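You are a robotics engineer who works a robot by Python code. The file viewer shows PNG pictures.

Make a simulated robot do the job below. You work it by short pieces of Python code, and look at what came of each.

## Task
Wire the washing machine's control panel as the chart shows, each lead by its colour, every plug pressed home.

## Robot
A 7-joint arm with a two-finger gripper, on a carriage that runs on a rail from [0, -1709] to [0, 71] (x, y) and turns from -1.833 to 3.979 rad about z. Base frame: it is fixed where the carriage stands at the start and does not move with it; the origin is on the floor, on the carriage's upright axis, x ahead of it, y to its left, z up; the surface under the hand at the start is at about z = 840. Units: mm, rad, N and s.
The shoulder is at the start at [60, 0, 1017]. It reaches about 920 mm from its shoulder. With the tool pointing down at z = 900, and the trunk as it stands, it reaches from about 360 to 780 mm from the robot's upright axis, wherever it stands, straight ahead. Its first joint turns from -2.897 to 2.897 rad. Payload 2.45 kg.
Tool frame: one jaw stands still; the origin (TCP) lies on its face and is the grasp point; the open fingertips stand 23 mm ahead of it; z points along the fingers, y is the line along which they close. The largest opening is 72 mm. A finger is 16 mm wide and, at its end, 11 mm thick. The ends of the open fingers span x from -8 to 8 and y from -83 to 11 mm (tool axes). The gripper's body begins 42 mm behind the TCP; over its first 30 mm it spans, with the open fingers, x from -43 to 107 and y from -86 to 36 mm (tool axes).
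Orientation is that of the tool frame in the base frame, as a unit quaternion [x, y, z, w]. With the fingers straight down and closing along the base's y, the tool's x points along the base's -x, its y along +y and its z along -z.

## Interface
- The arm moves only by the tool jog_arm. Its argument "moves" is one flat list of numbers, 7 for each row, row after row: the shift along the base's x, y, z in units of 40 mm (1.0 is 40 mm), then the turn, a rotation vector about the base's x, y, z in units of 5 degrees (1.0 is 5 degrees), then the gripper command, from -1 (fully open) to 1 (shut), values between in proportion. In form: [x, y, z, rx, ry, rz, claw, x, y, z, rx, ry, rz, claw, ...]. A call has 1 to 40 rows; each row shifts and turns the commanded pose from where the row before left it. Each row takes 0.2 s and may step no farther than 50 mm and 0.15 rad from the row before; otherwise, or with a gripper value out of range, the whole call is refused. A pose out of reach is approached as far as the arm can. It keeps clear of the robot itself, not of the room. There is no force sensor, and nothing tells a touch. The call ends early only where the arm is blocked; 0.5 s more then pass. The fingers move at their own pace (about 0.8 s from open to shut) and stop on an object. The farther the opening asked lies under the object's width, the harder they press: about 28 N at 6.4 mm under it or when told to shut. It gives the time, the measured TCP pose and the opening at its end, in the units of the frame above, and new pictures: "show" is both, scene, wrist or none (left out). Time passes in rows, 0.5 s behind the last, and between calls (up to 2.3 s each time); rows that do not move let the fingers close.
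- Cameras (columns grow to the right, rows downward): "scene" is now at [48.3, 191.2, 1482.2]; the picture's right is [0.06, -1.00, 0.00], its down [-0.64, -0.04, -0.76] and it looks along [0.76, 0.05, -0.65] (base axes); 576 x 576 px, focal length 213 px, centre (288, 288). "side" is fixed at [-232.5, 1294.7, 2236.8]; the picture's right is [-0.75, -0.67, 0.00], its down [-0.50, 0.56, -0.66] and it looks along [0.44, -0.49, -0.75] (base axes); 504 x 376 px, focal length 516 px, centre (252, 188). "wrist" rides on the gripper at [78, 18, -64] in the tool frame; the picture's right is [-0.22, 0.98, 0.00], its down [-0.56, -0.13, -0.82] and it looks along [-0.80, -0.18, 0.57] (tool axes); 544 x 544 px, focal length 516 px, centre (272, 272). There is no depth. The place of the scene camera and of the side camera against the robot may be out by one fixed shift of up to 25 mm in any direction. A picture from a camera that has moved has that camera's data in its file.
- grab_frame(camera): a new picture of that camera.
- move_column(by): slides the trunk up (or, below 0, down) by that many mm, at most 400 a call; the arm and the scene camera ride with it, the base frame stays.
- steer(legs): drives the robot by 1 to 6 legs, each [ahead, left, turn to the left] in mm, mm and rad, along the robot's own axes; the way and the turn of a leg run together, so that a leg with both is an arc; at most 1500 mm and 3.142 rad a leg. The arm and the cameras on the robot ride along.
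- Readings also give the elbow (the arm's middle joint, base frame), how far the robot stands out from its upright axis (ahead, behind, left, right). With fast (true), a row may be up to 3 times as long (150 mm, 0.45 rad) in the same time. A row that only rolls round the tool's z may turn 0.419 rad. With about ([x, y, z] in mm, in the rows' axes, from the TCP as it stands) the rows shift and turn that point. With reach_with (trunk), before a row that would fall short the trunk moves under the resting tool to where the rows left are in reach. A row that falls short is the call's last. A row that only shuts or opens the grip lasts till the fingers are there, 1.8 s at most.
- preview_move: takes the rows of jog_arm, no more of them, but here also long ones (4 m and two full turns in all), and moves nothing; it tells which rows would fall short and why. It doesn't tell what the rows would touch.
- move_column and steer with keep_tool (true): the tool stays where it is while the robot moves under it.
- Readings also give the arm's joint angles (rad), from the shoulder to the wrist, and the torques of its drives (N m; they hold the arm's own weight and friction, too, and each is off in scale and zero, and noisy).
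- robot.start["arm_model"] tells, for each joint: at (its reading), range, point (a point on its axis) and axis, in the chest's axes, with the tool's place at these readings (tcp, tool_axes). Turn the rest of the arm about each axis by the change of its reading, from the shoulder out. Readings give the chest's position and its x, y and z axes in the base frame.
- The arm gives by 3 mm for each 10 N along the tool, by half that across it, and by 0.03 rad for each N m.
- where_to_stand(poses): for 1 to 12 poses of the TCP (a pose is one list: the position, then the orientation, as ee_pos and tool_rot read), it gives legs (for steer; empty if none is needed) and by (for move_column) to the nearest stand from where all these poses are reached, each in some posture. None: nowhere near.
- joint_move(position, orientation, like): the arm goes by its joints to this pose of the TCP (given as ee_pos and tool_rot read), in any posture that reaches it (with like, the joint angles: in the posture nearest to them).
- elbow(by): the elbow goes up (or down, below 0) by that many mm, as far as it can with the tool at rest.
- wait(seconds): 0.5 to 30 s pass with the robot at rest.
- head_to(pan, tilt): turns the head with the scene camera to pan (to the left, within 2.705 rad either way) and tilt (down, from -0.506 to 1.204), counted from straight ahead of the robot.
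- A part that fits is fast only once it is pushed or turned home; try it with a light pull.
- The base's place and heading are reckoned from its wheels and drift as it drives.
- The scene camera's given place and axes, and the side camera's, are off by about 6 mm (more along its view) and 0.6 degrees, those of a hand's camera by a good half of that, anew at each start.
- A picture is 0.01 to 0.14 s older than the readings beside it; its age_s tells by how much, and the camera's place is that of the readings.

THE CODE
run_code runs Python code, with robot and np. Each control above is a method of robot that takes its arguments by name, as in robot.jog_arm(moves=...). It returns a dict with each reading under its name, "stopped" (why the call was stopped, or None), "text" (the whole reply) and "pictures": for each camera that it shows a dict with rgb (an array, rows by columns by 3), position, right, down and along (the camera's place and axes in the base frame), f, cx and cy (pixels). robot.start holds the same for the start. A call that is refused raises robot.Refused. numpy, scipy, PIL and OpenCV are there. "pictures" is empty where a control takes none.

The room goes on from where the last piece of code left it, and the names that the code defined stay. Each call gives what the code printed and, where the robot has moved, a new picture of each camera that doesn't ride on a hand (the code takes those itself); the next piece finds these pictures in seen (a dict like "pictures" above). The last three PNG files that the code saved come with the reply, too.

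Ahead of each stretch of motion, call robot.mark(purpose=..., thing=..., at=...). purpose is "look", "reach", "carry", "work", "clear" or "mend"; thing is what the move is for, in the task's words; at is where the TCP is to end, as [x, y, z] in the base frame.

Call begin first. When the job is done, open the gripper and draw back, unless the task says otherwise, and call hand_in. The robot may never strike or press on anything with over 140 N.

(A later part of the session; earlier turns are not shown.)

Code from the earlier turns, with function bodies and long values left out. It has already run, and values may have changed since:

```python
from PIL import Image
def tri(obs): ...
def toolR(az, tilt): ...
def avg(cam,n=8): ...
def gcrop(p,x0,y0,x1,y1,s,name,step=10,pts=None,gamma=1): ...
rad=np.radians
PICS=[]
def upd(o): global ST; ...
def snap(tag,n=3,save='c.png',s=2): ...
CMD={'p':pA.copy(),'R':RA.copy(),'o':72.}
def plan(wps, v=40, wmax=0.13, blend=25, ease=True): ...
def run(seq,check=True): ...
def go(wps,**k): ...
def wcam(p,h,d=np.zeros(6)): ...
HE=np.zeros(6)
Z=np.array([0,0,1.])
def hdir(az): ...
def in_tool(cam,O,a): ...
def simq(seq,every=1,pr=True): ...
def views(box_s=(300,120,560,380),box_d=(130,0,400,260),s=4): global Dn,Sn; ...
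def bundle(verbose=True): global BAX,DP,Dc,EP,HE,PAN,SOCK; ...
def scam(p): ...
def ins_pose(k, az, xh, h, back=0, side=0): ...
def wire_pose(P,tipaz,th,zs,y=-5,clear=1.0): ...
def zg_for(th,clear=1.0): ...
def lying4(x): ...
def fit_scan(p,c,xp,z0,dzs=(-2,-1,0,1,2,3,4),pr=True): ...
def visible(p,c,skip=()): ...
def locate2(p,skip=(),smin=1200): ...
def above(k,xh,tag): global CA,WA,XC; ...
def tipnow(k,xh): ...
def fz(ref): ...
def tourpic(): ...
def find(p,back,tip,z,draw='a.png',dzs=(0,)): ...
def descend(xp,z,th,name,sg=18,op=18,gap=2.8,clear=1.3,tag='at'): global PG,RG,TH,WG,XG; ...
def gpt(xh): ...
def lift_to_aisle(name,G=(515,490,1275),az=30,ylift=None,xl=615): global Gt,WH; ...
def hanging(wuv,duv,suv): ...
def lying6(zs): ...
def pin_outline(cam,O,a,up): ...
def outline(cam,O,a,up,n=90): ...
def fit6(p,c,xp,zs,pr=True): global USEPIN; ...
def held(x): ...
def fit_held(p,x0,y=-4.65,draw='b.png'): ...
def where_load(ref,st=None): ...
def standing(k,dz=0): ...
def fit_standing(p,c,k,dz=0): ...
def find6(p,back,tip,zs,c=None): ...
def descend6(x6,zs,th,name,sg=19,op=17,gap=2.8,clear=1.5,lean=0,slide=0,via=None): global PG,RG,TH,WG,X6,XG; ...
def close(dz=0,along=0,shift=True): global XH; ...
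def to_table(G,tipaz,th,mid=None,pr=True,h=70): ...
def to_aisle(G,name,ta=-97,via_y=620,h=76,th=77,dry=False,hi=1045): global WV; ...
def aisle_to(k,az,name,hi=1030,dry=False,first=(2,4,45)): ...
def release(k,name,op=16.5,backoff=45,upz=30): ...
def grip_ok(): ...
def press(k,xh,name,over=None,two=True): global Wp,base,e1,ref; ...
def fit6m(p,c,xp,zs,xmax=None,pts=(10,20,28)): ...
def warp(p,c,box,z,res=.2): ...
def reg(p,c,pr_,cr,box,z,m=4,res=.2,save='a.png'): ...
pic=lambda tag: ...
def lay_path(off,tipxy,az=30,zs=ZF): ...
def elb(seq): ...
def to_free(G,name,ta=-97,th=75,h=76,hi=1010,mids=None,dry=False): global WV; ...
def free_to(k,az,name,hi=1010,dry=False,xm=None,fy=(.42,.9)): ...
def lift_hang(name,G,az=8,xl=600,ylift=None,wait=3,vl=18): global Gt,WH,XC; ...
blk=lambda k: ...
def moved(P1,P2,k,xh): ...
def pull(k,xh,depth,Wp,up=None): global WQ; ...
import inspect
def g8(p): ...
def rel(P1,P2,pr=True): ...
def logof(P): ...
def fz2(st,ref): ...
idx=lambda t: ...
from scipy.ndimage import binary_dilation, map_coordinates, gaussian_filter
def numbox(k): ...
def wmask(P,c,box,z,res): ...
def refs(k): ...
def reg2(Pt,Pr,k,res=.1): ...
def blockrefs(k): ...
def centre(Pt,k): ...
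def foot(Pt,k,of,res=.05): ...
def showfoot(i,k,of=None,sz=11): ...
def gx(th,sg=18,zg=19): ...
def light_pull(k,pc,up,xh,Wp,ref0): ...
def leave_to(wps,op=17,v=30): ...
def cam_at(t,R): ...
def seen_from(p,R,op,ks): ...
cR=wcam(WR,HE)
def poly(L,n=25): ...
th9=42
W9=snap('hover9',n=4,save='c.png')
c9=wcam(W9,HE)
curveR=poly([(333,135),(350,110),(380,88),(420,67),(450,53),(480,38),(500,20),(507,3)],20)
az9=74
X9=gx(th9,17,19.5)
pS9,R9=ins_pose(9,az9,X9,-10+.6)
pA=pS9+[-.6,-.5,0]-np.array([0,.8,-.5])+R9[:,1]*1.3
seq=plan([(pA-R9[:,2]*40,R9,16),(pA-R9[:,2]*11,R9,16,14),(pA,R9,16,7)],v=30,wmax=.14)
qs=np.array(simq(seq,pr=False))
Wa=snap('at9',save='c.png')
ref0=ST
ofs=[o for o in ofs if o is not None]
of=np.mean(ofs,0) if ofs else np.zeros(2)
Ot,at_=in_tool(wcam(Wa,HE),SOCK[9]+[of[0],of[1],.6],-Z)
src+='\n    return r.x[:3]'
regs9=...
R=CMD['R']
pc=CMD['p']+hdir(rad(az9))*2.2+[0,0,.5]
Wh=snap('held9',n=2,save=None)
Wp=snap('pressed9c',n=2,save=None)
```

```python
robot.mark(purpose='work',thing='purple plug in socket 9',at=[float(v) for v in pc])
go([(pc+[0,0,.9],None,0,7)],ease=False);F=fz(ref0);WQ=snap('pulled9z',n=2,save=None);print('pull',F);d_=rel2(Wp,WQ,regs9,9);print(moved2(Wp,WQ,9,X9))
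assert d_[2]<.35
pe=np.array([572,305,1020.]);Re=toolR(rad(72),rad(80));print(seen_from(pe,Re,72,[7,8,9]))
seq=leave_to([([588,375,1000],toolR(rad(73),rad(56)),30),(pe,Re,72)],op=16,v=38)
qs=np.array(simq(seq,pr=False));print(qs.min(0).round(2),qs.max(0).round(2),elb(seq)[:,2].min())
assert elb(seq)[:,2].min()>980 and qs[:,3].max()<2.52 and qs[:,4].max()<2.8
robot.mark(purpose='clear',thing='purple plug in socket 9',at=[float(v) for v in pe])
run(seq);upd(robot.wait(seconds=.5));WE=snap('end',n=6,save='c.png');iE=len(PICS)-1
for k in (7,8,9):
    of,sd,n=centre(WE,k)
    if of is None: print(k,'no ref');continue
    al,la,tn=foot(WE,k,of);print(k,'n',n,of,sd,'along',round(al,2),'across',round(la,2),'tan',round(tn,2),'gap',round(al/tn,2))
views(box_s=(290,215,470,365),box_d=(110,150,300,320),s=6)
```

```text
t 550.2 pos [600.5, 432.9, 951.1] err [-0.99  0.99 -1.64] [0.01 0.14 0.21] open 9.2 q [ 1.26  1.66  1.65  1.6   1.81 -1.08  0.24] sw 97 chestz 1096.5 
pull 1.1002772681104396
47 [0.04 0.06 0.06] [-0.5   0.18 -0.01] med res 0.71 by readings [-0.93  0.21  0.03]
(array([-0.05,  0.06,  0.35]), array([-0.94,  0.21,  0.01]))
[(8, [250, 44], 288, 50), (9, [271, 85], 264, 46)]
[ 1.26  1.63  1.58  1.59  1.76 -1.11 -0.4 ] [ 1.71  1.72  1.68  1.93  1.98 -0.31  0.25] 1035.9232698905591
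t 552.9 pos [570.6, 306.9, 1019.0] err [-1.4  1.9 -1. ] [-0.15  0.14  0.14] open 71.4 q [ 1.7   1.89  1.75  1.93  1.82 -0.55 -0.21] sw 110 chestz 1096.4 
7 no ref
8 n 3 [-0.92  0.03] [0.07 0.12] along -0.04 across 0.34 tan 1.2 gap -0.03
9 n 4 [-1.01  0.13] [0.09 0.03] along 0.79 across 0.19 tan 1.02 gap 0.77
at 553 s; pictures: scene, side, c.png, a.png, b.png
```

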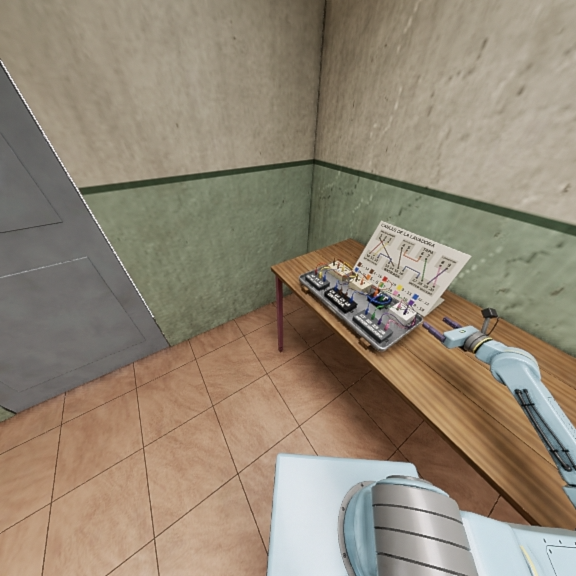

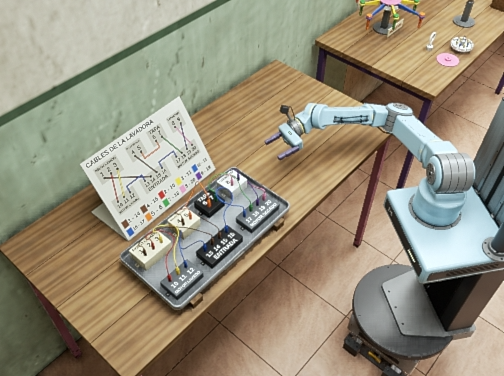

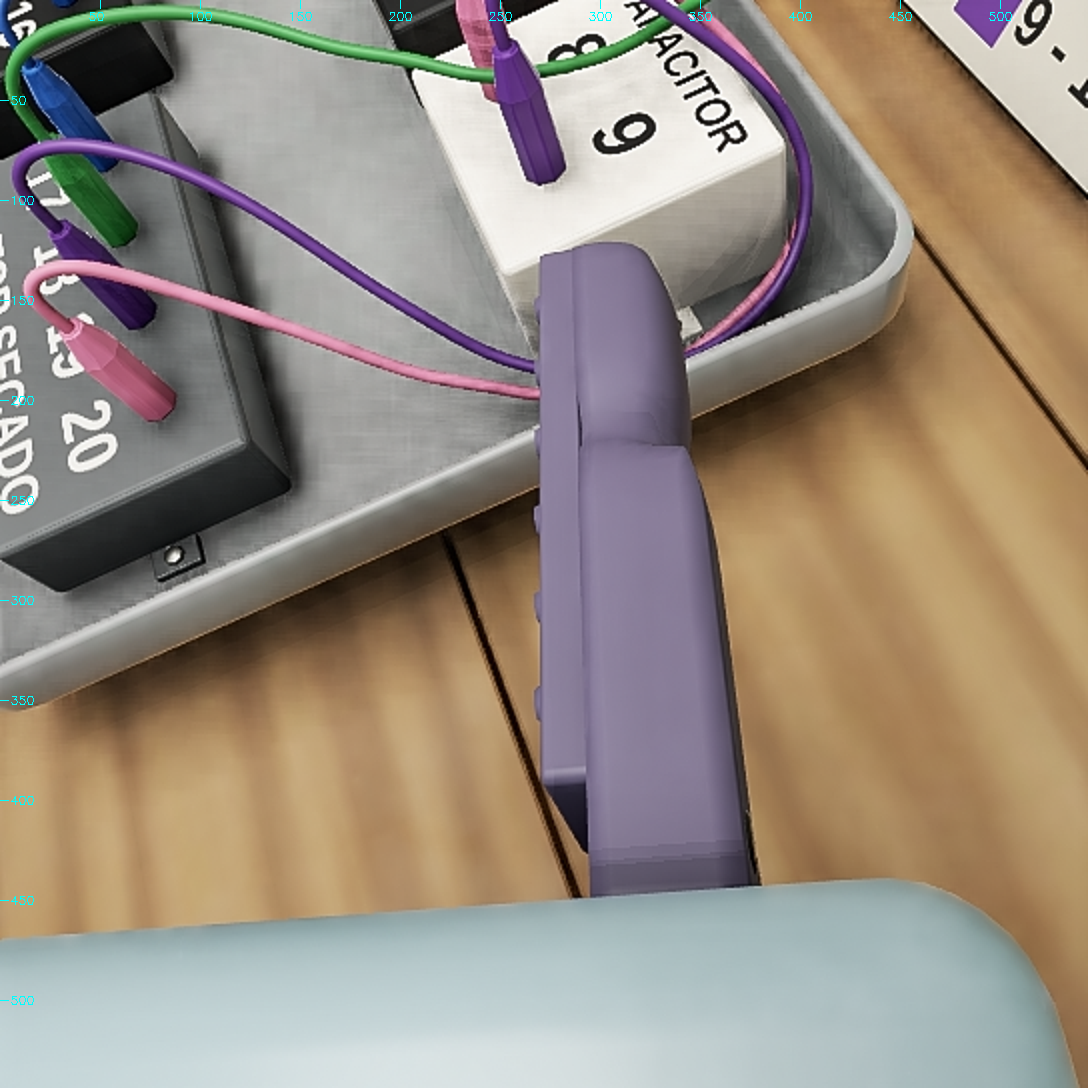

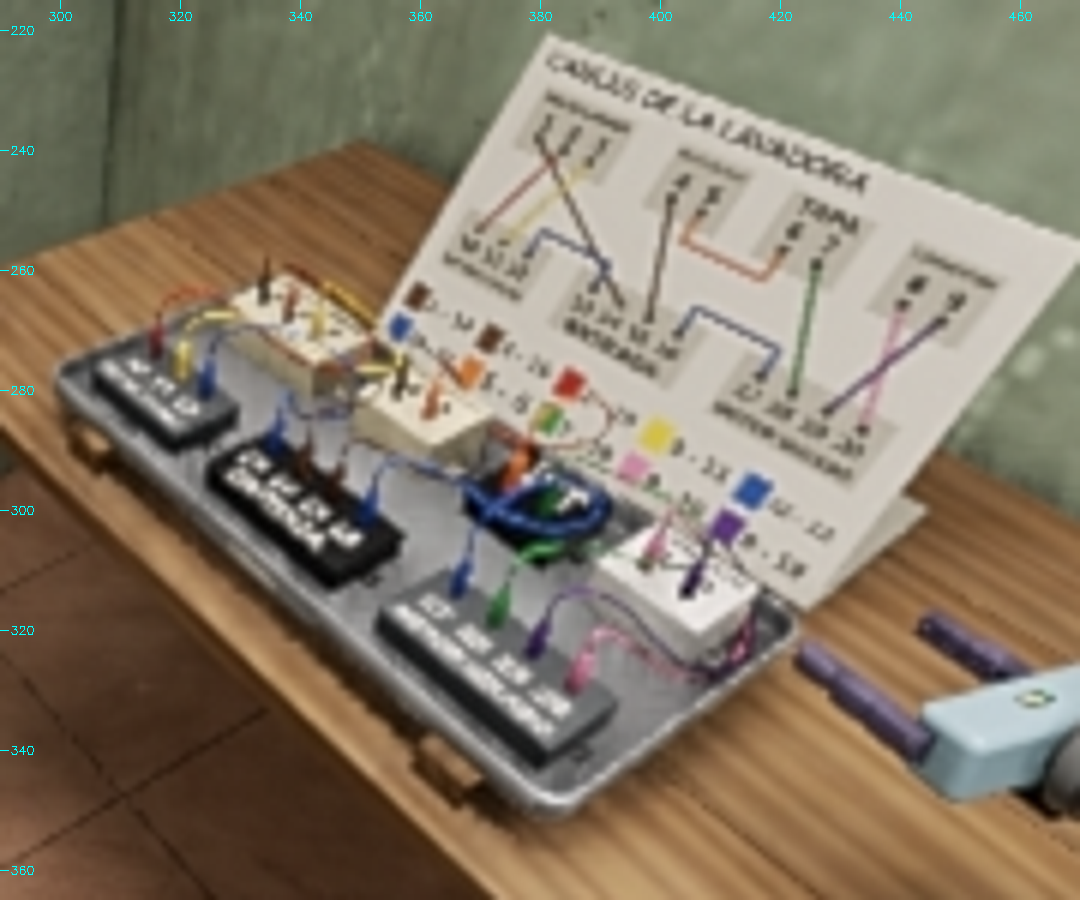

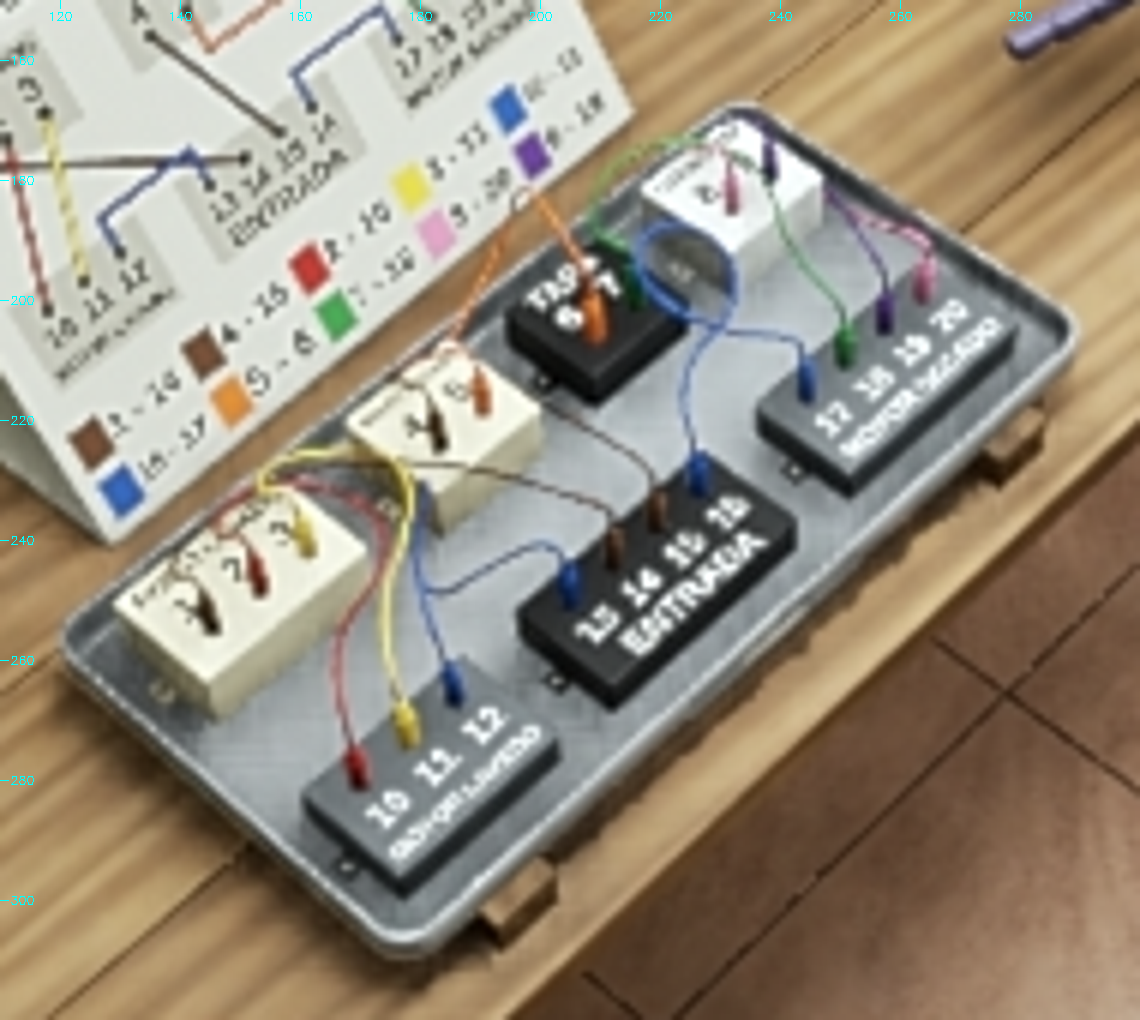

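```python
cE=wcam(WE,HE)
for k in (9,18,19,20): print(k,fit_standing(WE,cE,k,0),np.round(foot(WE,k,centre(WE,k)[0] if centre(WE,k)[0] is not None else np.array([-1,.1])),2))
gcrop(WE,225,10,335,110,9,'c.png',step=20)
Image.fromarray(np.hstack([showfoot(iE,9),showfoot(iE,8),showfoot(158,9),showfoot([i for i,p in enumerate(PICS) if p['tag']=='hover9'][-1],9),showfoot(124,9)])).save('b.png')
print(ST['elbow'])
```

```text
9 (array([-1.06,  1.02, -8.53,  1.41, -1.64]), np.float64(6.277183272200821)) [0.79 0.19 1.02]
18 (array([-0.78,  0.25, 19.18, -2.61, -0.  ]), np.float64(6.327941033039588)) [-0.18 -0.08  1.32]
19 (array([-0.97,  0.4 , 23.22, -0.03,  0.35]), np.float64(5.815400468806175)) [-0.04  0.25  1.17]
20 (array([-1.11,  0.09, 22.74,  2.59,  0.23]), np.float64(4.314404585316762)) [-0.04  0.66  1.02]
[339.0, -126.3, 975.1]
at 553 s; pictures: c.png, b.png
```

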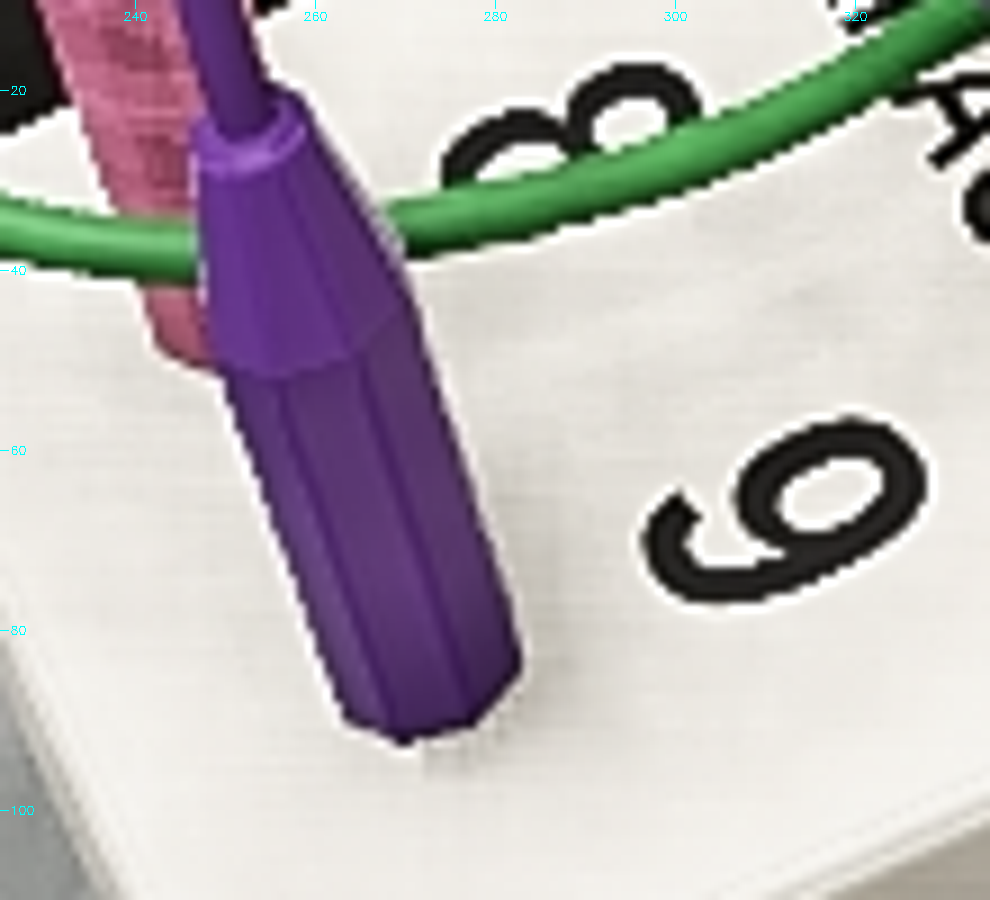

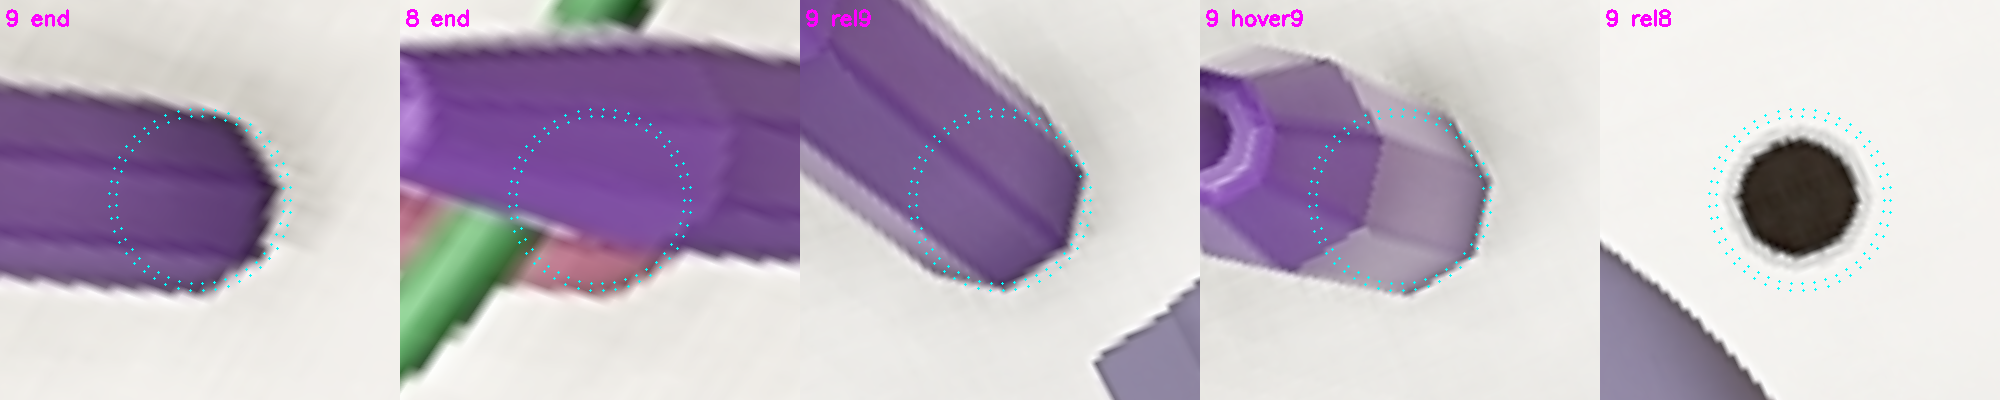

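```python
A_=np.asarray(robot.start['pictures']['side']['rgb'],float);B_=np.asarray(avg('side',4)['rgb'],float)
B2_=B_*A_.mean((0,1))/B_.mean((0,1))
D_=np.clip(np.abs(gaussian_filter(A_,(.8,.8,0))-gaussian_filter(B2_,(.8,.8,0)))*4,0,255)
Image.fromarray(np.hstack([A_,np.clip(B_,0,255),D_]).astype(np.uint8)).save('c.png');print(ST['opening'],ST['ee_pos'])
```

```text
71.4 [570.5, 306.5, 1019.4]
at 553 s; pictures: c.png
```

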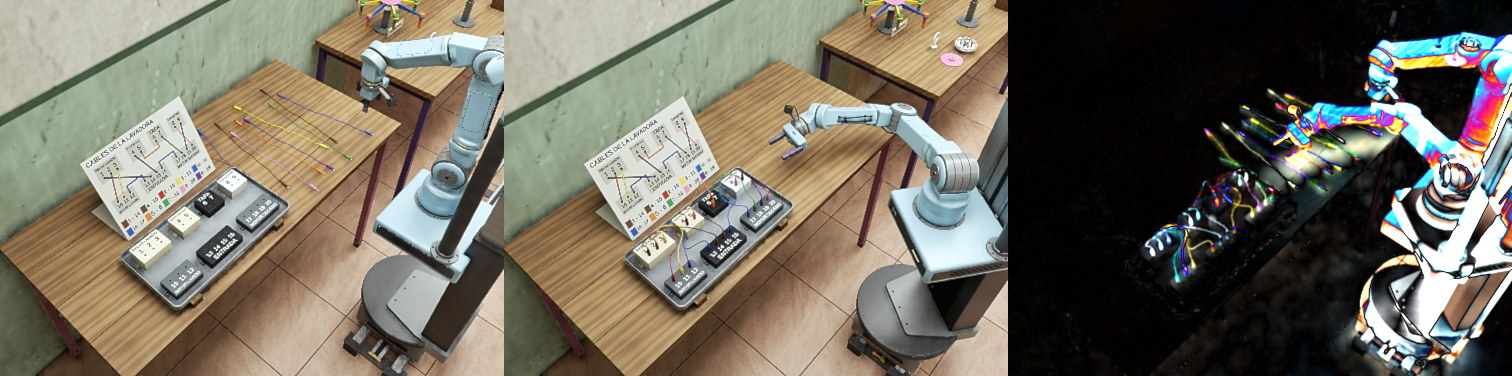

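Request:
hand_in()

```text
Handed in.
```

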